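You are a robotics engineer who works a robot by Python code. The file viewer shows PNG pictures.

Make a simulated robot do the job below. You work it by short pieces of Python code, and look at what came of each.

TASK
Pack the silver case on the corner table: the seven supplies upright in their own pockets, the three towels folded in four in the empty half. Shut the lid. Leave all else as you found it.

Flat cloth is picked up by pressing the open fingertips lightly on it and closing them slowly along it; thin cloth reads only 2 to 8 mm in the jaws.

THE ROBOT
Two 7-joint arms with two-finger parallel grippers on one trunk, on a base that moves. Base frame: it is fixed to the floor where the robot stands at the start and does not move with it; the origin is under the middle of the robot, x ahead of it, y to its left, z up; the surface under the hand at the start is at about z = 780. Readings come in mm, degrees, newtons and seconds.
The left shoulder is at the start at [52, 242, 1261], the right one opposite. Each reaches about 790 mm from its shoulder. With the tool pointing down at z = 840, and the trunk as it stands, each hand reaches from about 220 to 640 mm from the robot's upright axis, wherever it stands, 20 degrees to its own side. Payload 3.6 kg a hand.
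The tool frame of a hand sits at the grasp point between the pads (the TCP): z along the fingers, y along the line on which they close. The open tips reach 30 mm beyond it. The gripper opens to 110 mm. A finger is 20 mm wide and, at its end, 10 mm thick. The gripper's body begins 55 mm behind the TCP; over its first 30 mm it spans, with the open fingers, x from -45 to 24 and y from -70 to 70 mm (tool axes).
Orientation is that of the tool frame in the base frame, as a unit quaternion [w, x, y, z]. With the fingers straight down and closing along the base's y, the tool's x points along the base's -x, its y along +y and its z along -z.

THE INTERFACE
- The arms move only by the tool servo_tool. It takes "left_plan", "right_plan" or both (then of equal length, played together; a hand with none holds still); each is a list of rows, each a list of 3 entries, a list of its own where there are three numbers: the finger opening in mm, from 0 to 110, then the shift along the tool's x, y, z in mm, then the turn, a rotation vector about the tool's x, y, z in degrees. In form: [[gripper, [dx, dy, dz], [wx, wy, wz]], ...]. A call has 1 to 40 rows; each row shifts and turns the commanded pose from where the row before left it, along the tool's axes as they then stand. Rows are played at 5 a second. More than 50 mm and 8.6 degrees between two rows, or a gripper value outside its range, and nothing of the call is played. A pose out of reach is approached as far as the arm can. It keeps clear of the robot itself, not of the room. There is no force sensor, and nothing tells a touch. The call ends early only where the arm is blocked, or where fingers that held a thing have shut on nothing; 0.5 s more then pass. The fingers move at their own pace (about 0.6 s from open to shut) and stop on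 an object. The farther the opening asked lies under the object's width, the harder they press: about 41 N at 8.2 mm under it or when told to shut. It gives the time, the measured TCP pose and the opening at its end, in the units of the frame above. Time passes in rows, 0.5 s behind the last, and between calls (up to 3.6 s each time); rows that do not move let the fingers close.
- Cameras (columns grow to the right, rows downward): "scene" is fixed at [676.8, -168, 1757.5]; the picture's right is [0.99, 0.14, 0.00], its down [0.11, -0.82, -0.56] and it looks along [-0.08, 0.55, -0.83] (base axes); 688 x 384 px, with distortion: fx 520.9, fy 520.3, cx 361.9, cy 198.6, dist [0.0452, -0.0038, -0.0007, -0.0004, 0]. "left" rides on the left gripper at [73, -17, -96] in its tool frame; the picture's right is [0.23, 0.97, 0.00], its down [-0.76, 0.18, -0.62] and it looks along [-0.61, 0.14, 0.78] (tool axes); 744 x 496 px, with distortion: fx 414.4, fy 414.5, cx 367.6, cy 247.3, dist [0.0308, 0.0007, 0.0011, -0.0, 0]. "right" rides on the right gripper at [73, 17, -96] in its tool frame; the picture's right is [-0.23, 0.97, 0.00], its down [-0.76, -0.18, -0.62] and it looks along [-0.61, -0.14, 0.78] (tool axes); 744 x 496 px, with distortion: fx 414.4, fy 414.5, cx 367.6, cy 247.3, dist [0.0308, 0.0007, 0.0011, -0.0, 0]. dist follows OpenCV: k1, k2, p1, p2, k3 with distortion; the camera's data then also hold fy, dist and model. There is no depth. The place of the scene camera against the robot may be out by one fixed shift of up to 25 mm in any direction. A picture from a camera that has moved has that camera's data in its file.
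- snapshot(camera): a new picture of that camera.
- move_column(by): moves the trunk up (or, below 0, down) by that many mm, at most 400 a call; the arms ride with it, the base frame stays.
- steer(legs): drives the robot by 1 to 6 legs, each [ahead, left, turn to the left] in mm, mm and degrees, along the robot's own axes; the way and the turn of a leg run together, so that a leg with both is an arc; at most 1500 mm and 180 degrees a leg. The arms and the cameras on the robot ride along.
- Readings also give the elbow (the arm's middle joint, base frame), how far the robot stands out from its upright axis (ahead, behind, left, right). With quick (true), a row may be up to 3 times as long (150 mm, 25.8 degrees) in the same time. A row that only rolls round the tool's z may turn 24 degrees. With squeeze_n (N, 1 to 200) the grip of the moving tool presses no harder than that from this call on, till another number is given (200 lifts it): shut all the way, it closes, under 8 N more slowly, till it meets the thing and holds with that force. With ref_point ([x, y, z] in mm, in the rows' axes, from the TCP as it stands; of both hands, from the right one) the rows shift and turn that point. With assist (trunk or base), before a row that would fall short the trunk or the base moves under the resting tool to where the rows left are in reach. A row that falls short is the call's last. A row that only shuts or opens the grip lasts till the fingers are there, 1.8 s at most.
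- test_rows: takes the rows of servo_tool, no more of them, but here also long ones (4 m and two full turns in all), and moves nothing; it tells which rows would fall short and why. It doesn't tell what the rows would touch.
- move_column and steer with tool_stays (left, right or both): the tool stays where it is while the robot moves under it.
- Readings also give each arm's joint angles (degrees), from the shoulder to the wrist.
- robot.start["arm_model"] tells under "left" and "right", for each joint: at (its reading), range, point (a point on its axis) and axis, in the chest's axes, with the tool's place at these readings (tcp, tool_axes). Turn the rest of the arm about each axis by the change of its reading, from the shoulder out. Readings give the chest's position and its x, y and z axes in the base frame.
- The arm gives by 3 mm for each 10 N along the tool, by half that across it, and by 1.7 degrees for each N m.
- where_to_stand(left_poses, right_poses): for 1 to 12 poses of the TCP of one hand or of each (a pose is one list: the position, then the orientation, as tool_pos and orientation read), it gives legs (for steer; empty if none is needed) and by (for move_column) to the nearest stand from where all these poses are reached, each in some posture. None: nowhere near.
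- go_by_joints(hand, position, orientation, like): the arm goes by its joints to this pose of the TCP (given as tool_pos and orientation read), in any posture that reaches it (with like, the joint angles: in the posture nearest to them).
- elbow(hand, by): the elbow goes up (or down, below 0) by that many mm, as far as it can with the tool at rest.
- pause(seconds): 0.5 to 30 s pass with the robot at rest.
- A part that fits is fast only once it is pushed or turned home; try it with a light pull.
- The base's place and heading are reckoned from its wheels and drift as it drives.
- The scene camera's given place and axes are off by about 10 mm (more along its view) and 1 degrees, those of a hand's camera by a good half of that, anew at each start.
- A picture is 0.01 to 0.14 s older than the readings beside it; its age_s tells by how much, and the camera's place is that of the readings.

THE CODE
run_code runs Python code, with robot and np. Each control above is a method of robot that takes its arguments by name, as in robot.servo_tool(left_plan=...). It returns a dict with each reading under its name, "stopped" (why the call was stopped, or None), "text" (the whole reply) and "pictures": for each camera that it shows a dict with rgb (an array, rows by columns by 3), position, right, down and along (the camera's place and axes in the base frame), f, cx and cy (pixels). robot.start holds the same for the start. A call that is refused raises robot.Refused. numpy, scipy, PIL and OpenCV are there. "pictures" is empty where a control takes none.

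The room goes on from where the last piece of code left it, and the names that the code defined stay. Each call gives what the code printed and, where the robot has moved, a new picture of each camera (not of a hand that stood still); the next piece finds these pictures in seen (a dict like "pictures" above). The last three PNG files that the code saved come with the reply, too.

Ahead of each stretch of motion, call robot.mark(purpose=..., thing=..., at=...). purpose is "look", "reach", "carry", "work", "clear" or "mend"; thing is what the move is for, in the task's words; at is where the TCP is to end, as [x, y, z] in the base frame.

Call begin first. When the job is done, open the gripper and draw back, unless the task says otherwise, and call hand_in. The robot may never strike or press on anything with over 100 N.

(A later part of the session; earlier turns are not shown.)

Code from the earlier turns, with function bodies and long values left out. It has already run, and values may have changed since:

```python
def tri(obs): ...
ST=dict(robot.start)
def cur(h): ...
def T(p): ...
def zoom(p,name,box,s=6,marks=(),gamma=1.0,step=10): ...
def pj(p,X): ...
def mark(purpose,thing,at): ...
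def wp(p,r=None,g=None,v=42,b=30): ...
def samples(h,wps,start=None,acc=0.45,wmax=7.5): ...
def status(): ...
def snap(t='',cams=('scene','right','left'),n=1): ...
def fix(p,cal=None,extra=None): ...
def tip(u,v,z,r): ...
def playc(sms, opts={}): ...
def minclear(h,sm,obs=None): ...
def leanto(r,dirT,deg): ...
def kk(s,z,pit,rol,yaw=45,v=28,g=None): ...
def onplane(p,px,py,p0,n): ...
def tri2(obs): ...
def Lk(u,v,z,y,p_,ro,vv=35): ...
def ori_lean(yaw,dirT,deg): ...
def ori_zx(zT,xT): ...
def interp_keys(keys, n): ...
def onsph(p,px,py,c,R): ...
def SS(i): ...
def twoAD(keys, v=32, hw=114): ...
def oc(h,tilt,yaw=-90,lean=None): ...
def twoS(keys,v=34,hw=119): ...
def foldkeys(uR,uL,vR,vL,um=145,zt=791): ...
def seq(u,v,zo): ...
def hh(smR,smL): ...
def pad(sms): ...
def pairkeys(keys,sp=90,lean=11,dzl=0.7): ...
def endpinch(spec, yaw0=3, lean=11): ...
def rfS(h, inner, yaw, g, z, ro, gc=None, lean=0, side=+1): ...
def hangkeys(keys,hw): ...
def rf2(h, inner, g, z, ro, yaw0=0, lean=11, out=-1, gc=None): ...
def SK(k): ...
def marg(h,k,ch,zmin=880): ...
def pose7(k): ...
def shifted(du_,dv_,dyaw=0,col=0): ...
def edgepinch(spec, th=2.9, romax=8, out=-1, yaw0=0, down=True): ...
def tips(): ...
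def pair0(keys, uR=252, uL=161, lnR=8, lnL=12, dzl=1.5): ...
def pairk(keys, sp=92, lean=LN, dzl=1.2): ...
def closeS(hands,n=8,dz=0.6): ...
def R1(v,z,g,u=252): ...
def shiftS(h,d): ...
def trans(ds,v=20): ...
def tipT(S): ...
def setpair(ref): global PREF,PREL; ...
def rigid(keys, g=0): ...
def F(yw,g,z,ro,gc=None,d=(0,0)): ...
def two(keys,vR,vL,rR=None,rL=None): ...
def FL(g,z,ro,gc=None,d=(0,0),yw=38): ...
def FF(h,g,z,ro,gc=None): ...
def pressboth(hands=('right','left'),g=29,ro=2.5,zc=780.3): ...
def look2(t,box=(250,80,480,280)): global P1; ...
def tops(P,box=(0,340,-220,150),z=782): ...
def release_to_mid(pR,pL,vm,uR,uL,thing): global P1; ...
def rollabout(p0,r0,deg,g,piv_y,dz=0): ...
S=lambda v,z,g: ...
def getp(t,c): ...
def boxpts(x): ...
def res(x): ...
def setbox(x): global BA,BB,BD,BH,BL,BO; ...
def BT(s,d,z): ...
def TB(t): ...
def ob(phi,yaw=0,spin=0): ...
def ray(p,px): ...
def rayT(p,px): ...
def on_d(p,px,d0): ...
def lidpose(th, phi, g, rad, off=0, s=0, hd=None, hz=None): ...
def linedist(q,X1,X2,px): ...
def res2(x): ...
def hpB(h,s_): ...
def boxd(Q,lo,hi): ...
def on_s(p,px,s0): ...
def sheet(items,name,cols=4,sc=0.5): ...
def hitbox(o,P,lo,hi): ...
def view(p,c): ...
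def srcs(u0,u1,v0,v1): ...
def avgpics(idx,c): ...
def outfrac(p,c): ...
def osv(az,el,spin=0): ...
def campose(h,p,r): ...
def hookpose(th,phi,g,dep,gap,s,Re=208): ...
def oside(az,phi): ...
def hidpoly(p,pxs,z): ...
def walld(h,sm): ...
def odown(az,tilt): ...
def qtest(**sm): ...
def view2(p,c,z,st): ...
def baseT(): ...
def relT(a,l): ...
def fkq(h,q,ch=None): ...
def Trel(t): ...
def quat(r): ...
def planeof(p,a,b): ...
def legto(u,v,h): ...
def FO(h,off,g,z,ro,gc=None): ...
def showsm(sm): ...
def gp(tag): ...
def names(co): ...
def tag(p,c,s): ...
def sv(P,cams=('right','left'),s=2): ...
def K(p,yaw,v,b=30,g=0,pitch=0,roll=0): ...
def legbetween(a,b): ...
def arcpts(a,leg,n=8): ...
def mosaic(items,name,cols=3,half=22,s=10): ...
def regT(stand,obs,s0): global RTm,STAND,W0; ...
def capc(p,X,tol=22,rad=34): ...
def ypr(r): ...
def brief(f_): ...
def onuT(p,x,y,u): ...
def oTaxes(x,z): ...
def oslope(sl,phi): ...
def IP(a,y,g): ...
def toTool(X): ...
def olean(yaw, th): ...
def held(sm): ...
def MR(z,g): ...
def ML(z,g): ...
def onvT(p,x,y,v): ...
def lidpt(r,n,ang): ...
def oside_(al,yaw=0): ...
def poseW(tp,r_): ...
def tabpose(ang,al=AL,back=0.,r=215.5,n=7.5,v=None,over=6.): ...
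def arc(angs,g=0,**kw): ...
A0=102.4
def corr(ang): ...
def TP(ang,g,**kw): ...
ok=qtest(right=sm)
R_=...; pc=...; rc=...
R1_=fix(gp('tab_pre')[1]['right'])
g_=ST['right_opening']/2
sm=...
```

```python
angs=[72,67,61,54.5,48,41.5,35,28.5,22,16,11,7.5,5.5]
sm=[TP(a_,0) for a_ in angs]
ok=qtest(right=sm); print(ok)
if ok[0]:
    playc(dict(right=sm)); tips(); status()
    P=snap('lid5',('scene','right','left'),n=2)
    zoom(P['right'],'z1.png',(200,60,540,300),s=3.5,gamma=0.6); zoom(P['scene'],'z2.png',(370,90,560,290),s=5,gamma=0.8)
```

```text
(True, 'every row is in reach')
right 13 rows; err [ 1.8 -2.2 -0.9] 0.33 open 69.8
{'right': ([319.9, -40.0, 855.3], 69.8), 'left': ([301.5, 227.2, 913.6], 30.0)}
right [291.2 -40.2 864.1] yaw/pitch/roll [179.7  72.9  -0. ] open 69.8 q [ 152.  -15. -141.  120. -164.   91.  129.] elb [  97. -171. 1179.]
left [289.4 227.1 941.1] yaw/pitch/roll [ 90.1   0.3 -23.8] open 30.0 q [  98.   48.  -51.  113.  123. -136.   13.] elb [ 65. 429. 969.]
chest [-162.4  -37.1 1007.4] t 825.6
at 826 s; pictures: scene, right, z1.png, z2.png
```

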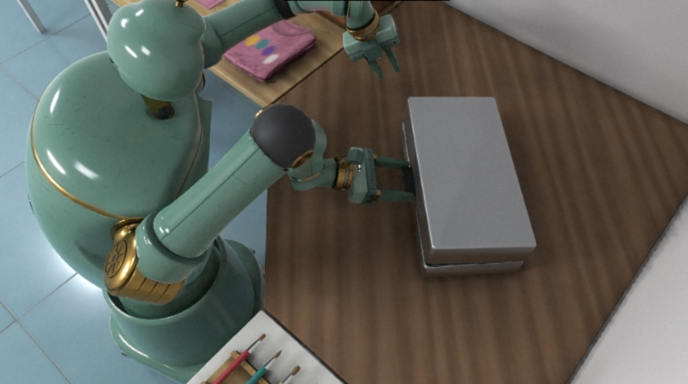

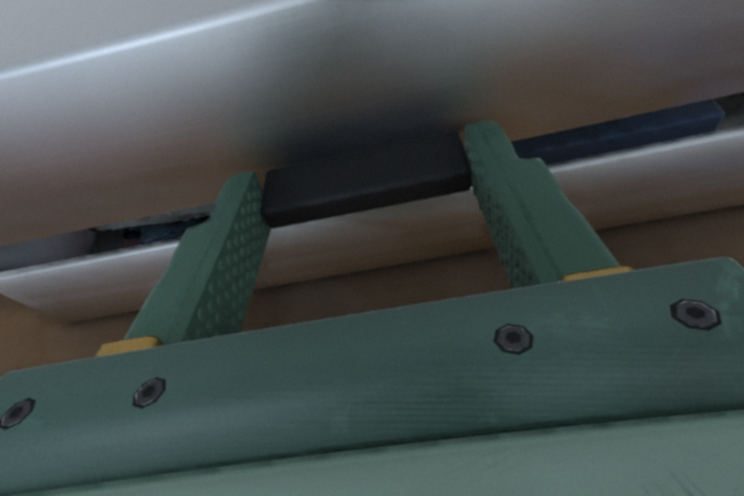

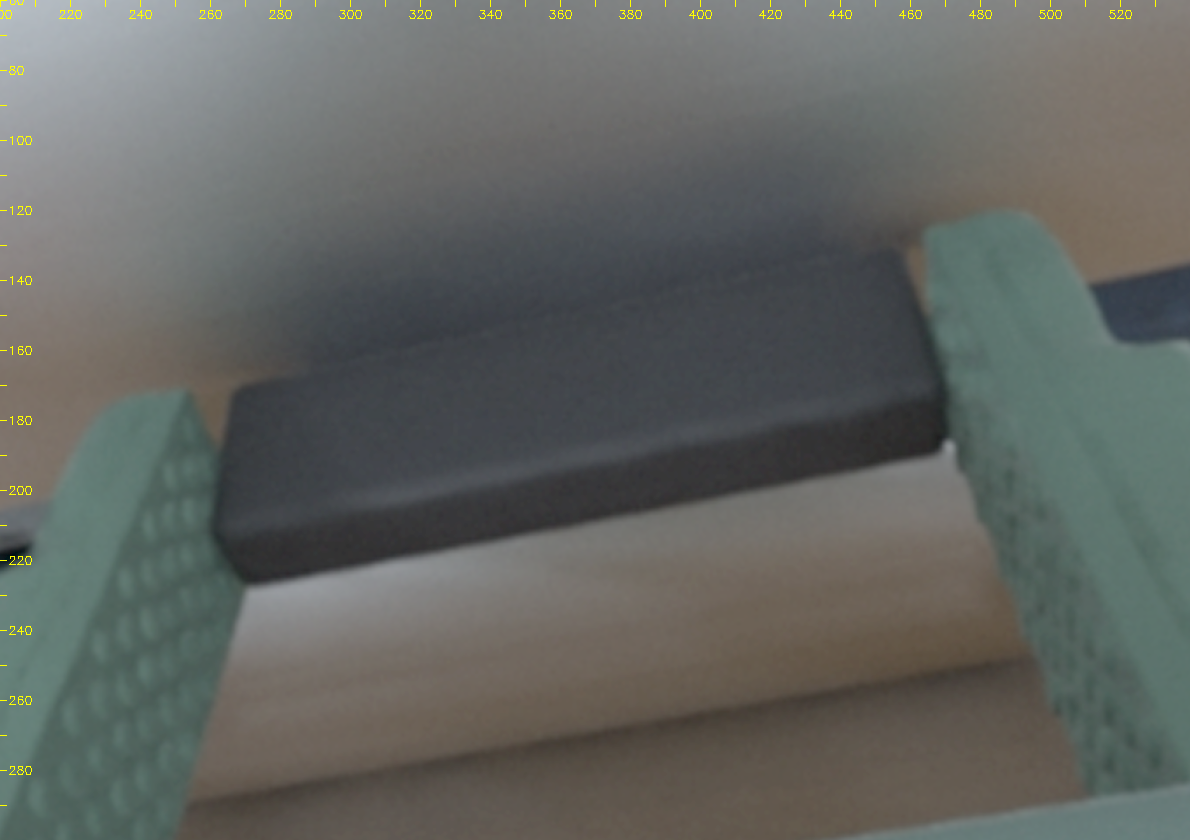

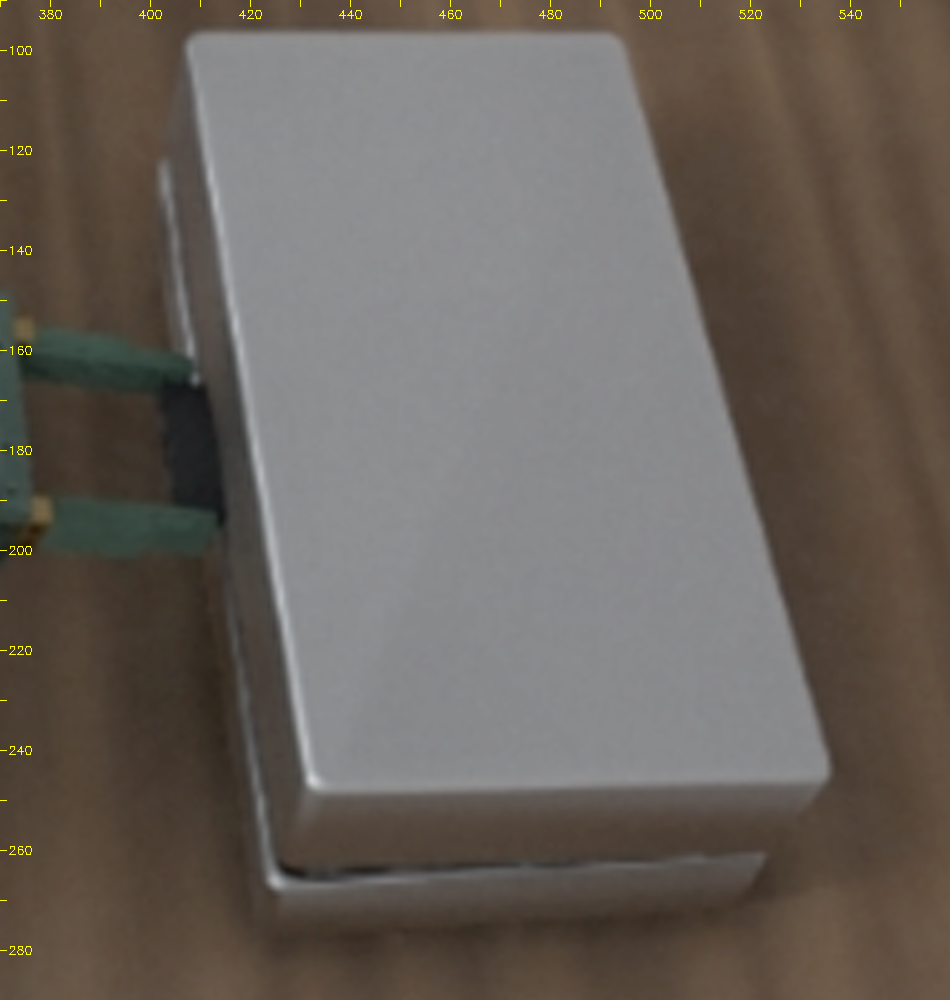

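```python
VT=-39.3
sm=[TP(a_,0) for a_ in (3.8,2.2,0.9,0,-0.6,-0.6)]
ok=qtest(right=sm); print(ok)
if ok[0]:
    playc(dict(right=sm)); tips()
    P=snap('lid0',('scene','right','left'),n=3)
    zoom(P['right'],'z1.png',(0,40,744,340),s=2,gamma=0.7); zoom(P['scene'],'z2.png',(370,90,560,290),s=5,gamma=0.8); zoom(P['left'],'z3.png',(280,140,640,400),s=3.5,gamma=0.8)
```

```text
(True, 'every row is in reach')
right 6 rows; err [ 1.6 -0.9  3.2] 0.8 open 69.8
{'right': ([318.0, -40.0, 836.9], 69.8), 'left': ([300.5, 227.6, 913.6], 30.0)}
at 827 s; pictures: scene, right, z1.png, z2.png, z3.png
```

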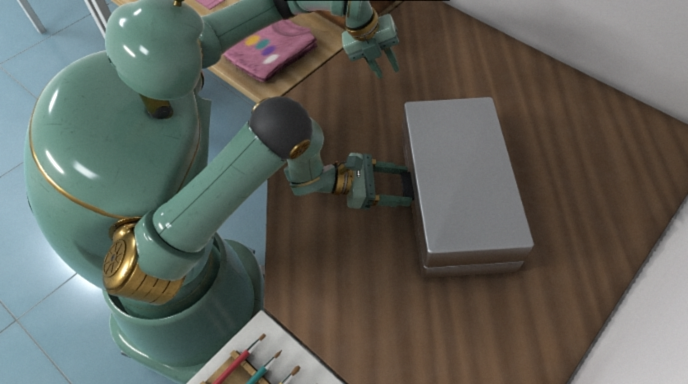

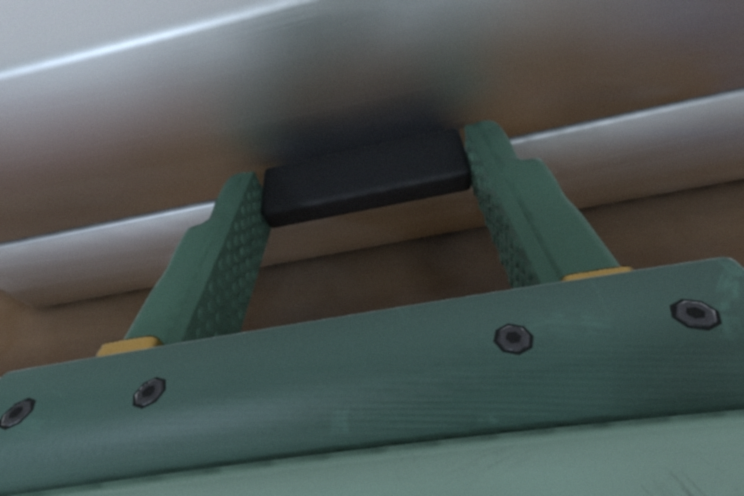

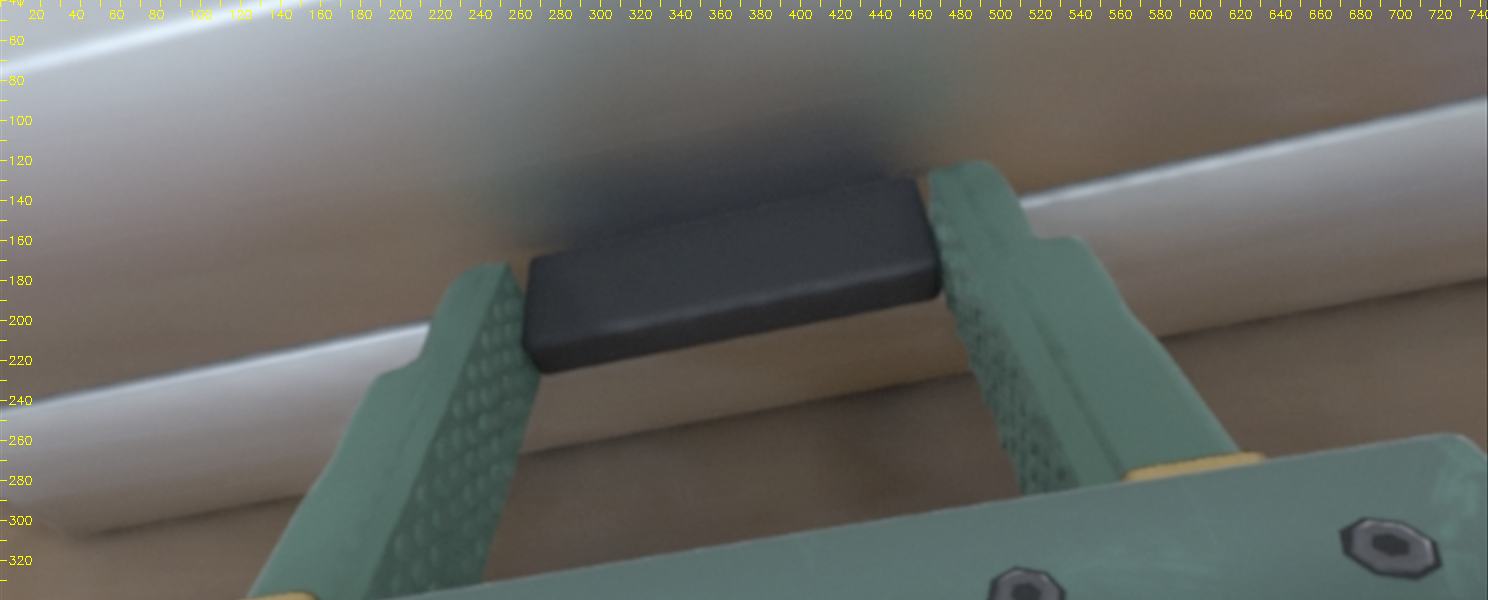

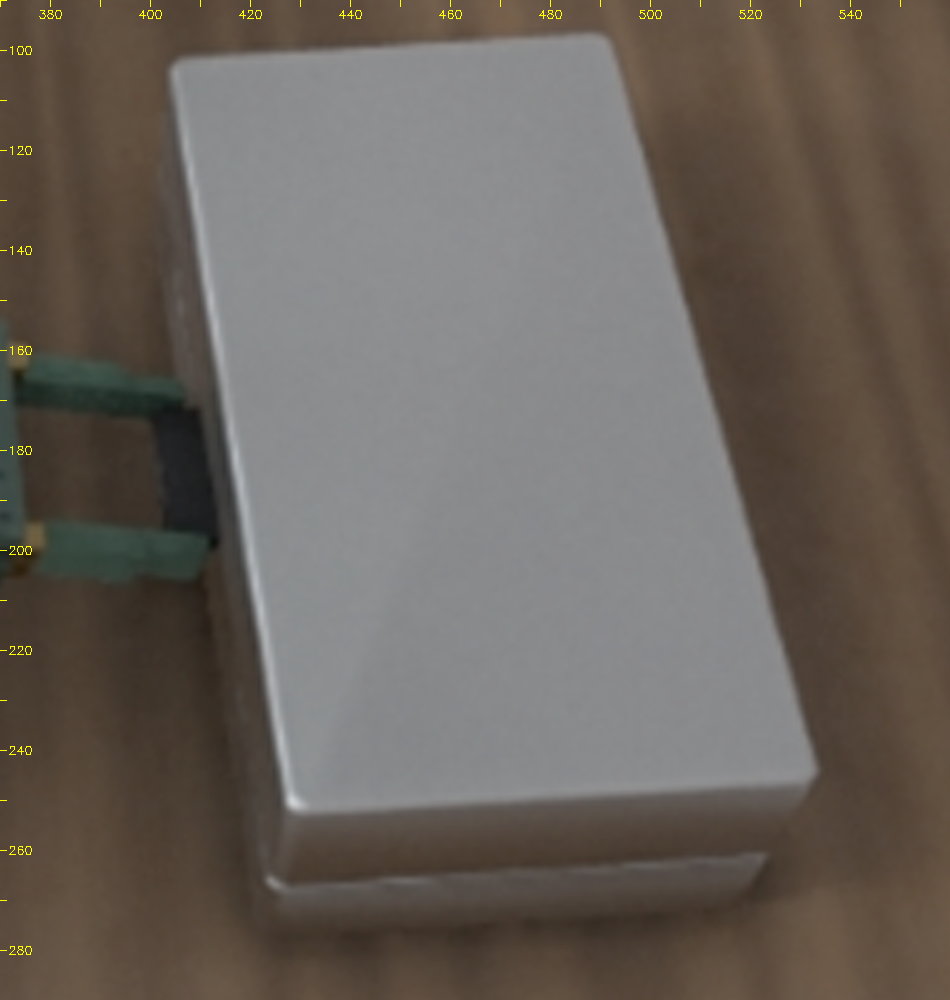

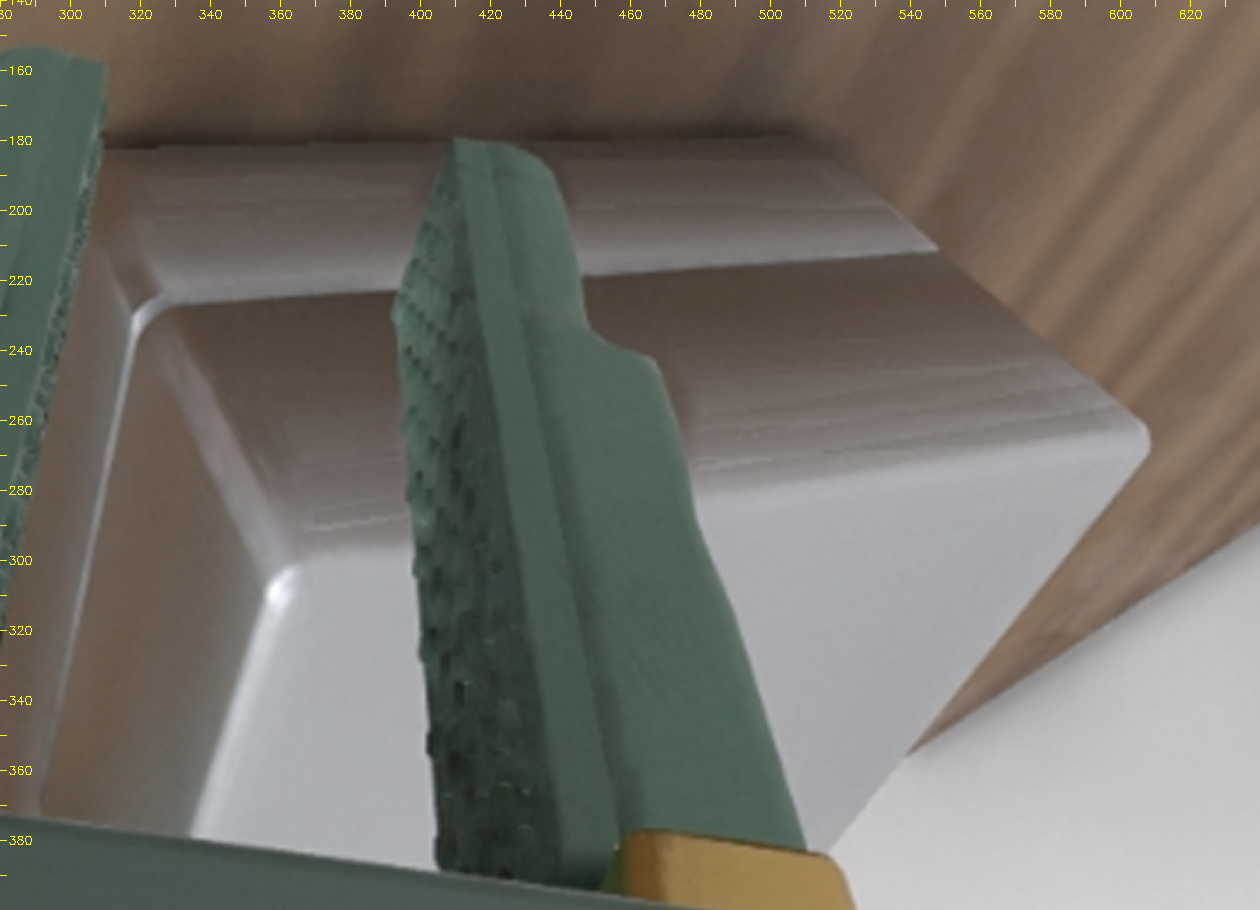

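```python
sm0=[TP(0.2,80),TP(0.3,90)]
t0,r0_=tabpose(0.3,back=30)
rUp=oside_(52)
s1_=samples('right',[wp(tip(*t0,r0_),r0_,92,v=18,b=15),wp(tip(232,-95,935,rUp),rUp,92,v=30)],start=sm0[-1])
sm=dict(right=sm0+s1_)
ok=qtest(**sm); print(ok,[tuple(np.round(tipT(s_)).tolist()) for s_ in sm['right']])
if ok[0]:
    mark('clear','lid of the silver case',(208,-95,953)); playc(sm,opts=dict(squeeze_n=200)); tips(); status()
    P=snap('final',('scene','right','left'),n=3); sv(P,('scene','right'),s=1.8)
```

```text
(True, 'every row is in reach') [(316.0, -39.0, 836.0), (316.0, -39.0, 837.0), (306.0, -39.0, 840.0), (290.0, -41.0, 847.0), (276.0, -52.0, 864.0), (263.0, -65.0, 886.0), (250.0, -78.0, 907.0), (237.0, -90.0, 927.0), (232.0, -95.0, 935.0)]
right 9 rows; err [-0.1 -0.9 -0.3] 0.61 open 92.8
{'right': ([231.8, -95.6, 934.7], 92.8), 'left': ([301.0, 227.4, 913.6], 30.0)}
right [208.2 -95.9 953.2] yaw/pitch/roll [179.5  51.9   0.1] open 92.8 q [ 159.   18. -115.  137. -138.   90.   96.] elb [  74. -344. 1222.]
left [288.9 227.3 941.1] yaw/pitch/roll [ 90.1   0.3 -23.8] open 30.0 q [  98.   48.  -51.  113.  123. -136.   13.] elb [ 65. 429. 969.]
chest [-162.6  -37.1 1007.3] t 829.3
at 829 s; pictures: scene, right, v_scene.png, v_right.png
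```

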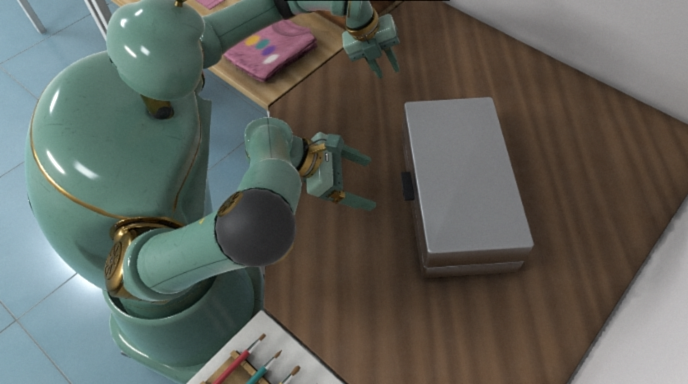

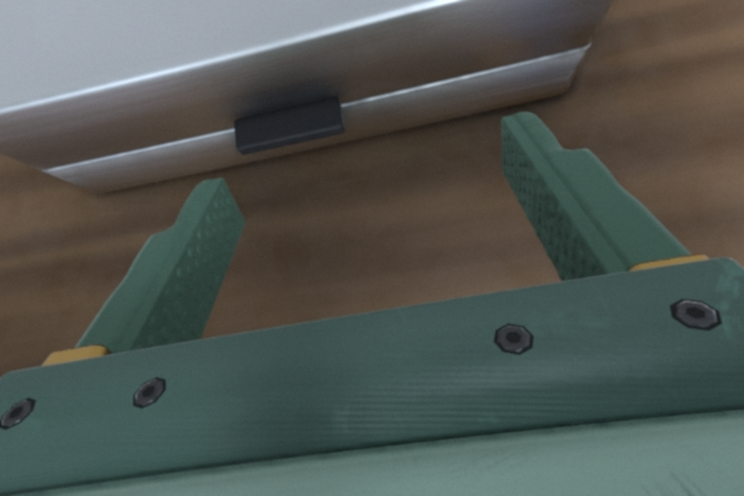

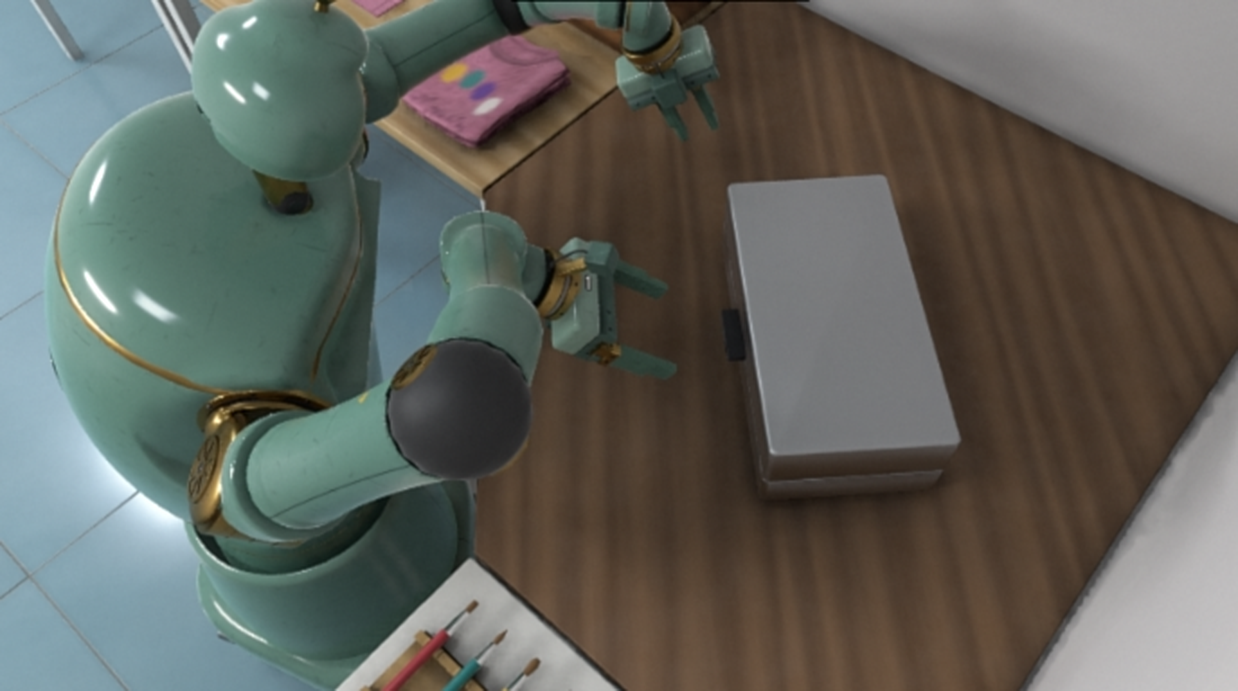

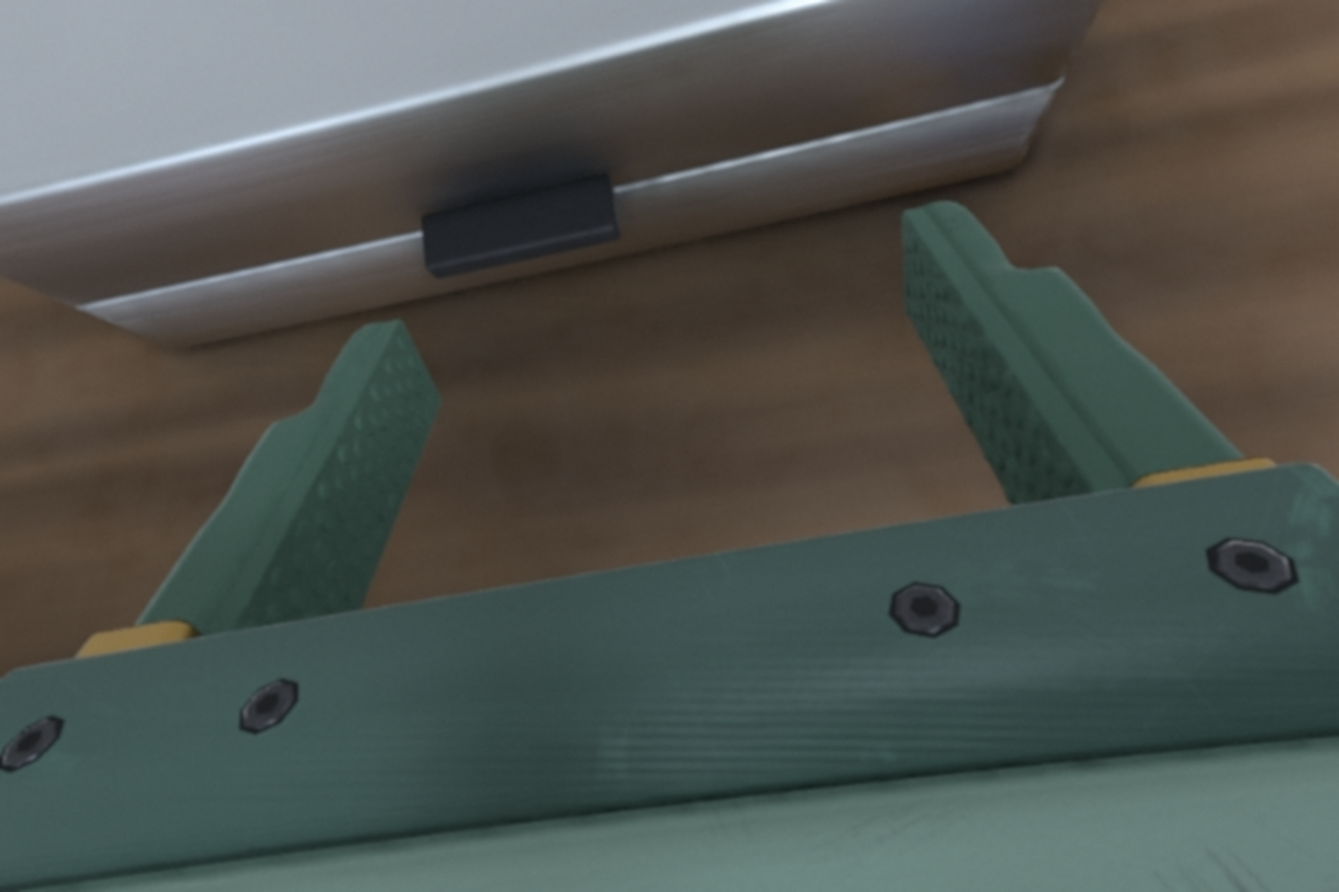

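Request:
hand_in()

```text
Handed in.
```

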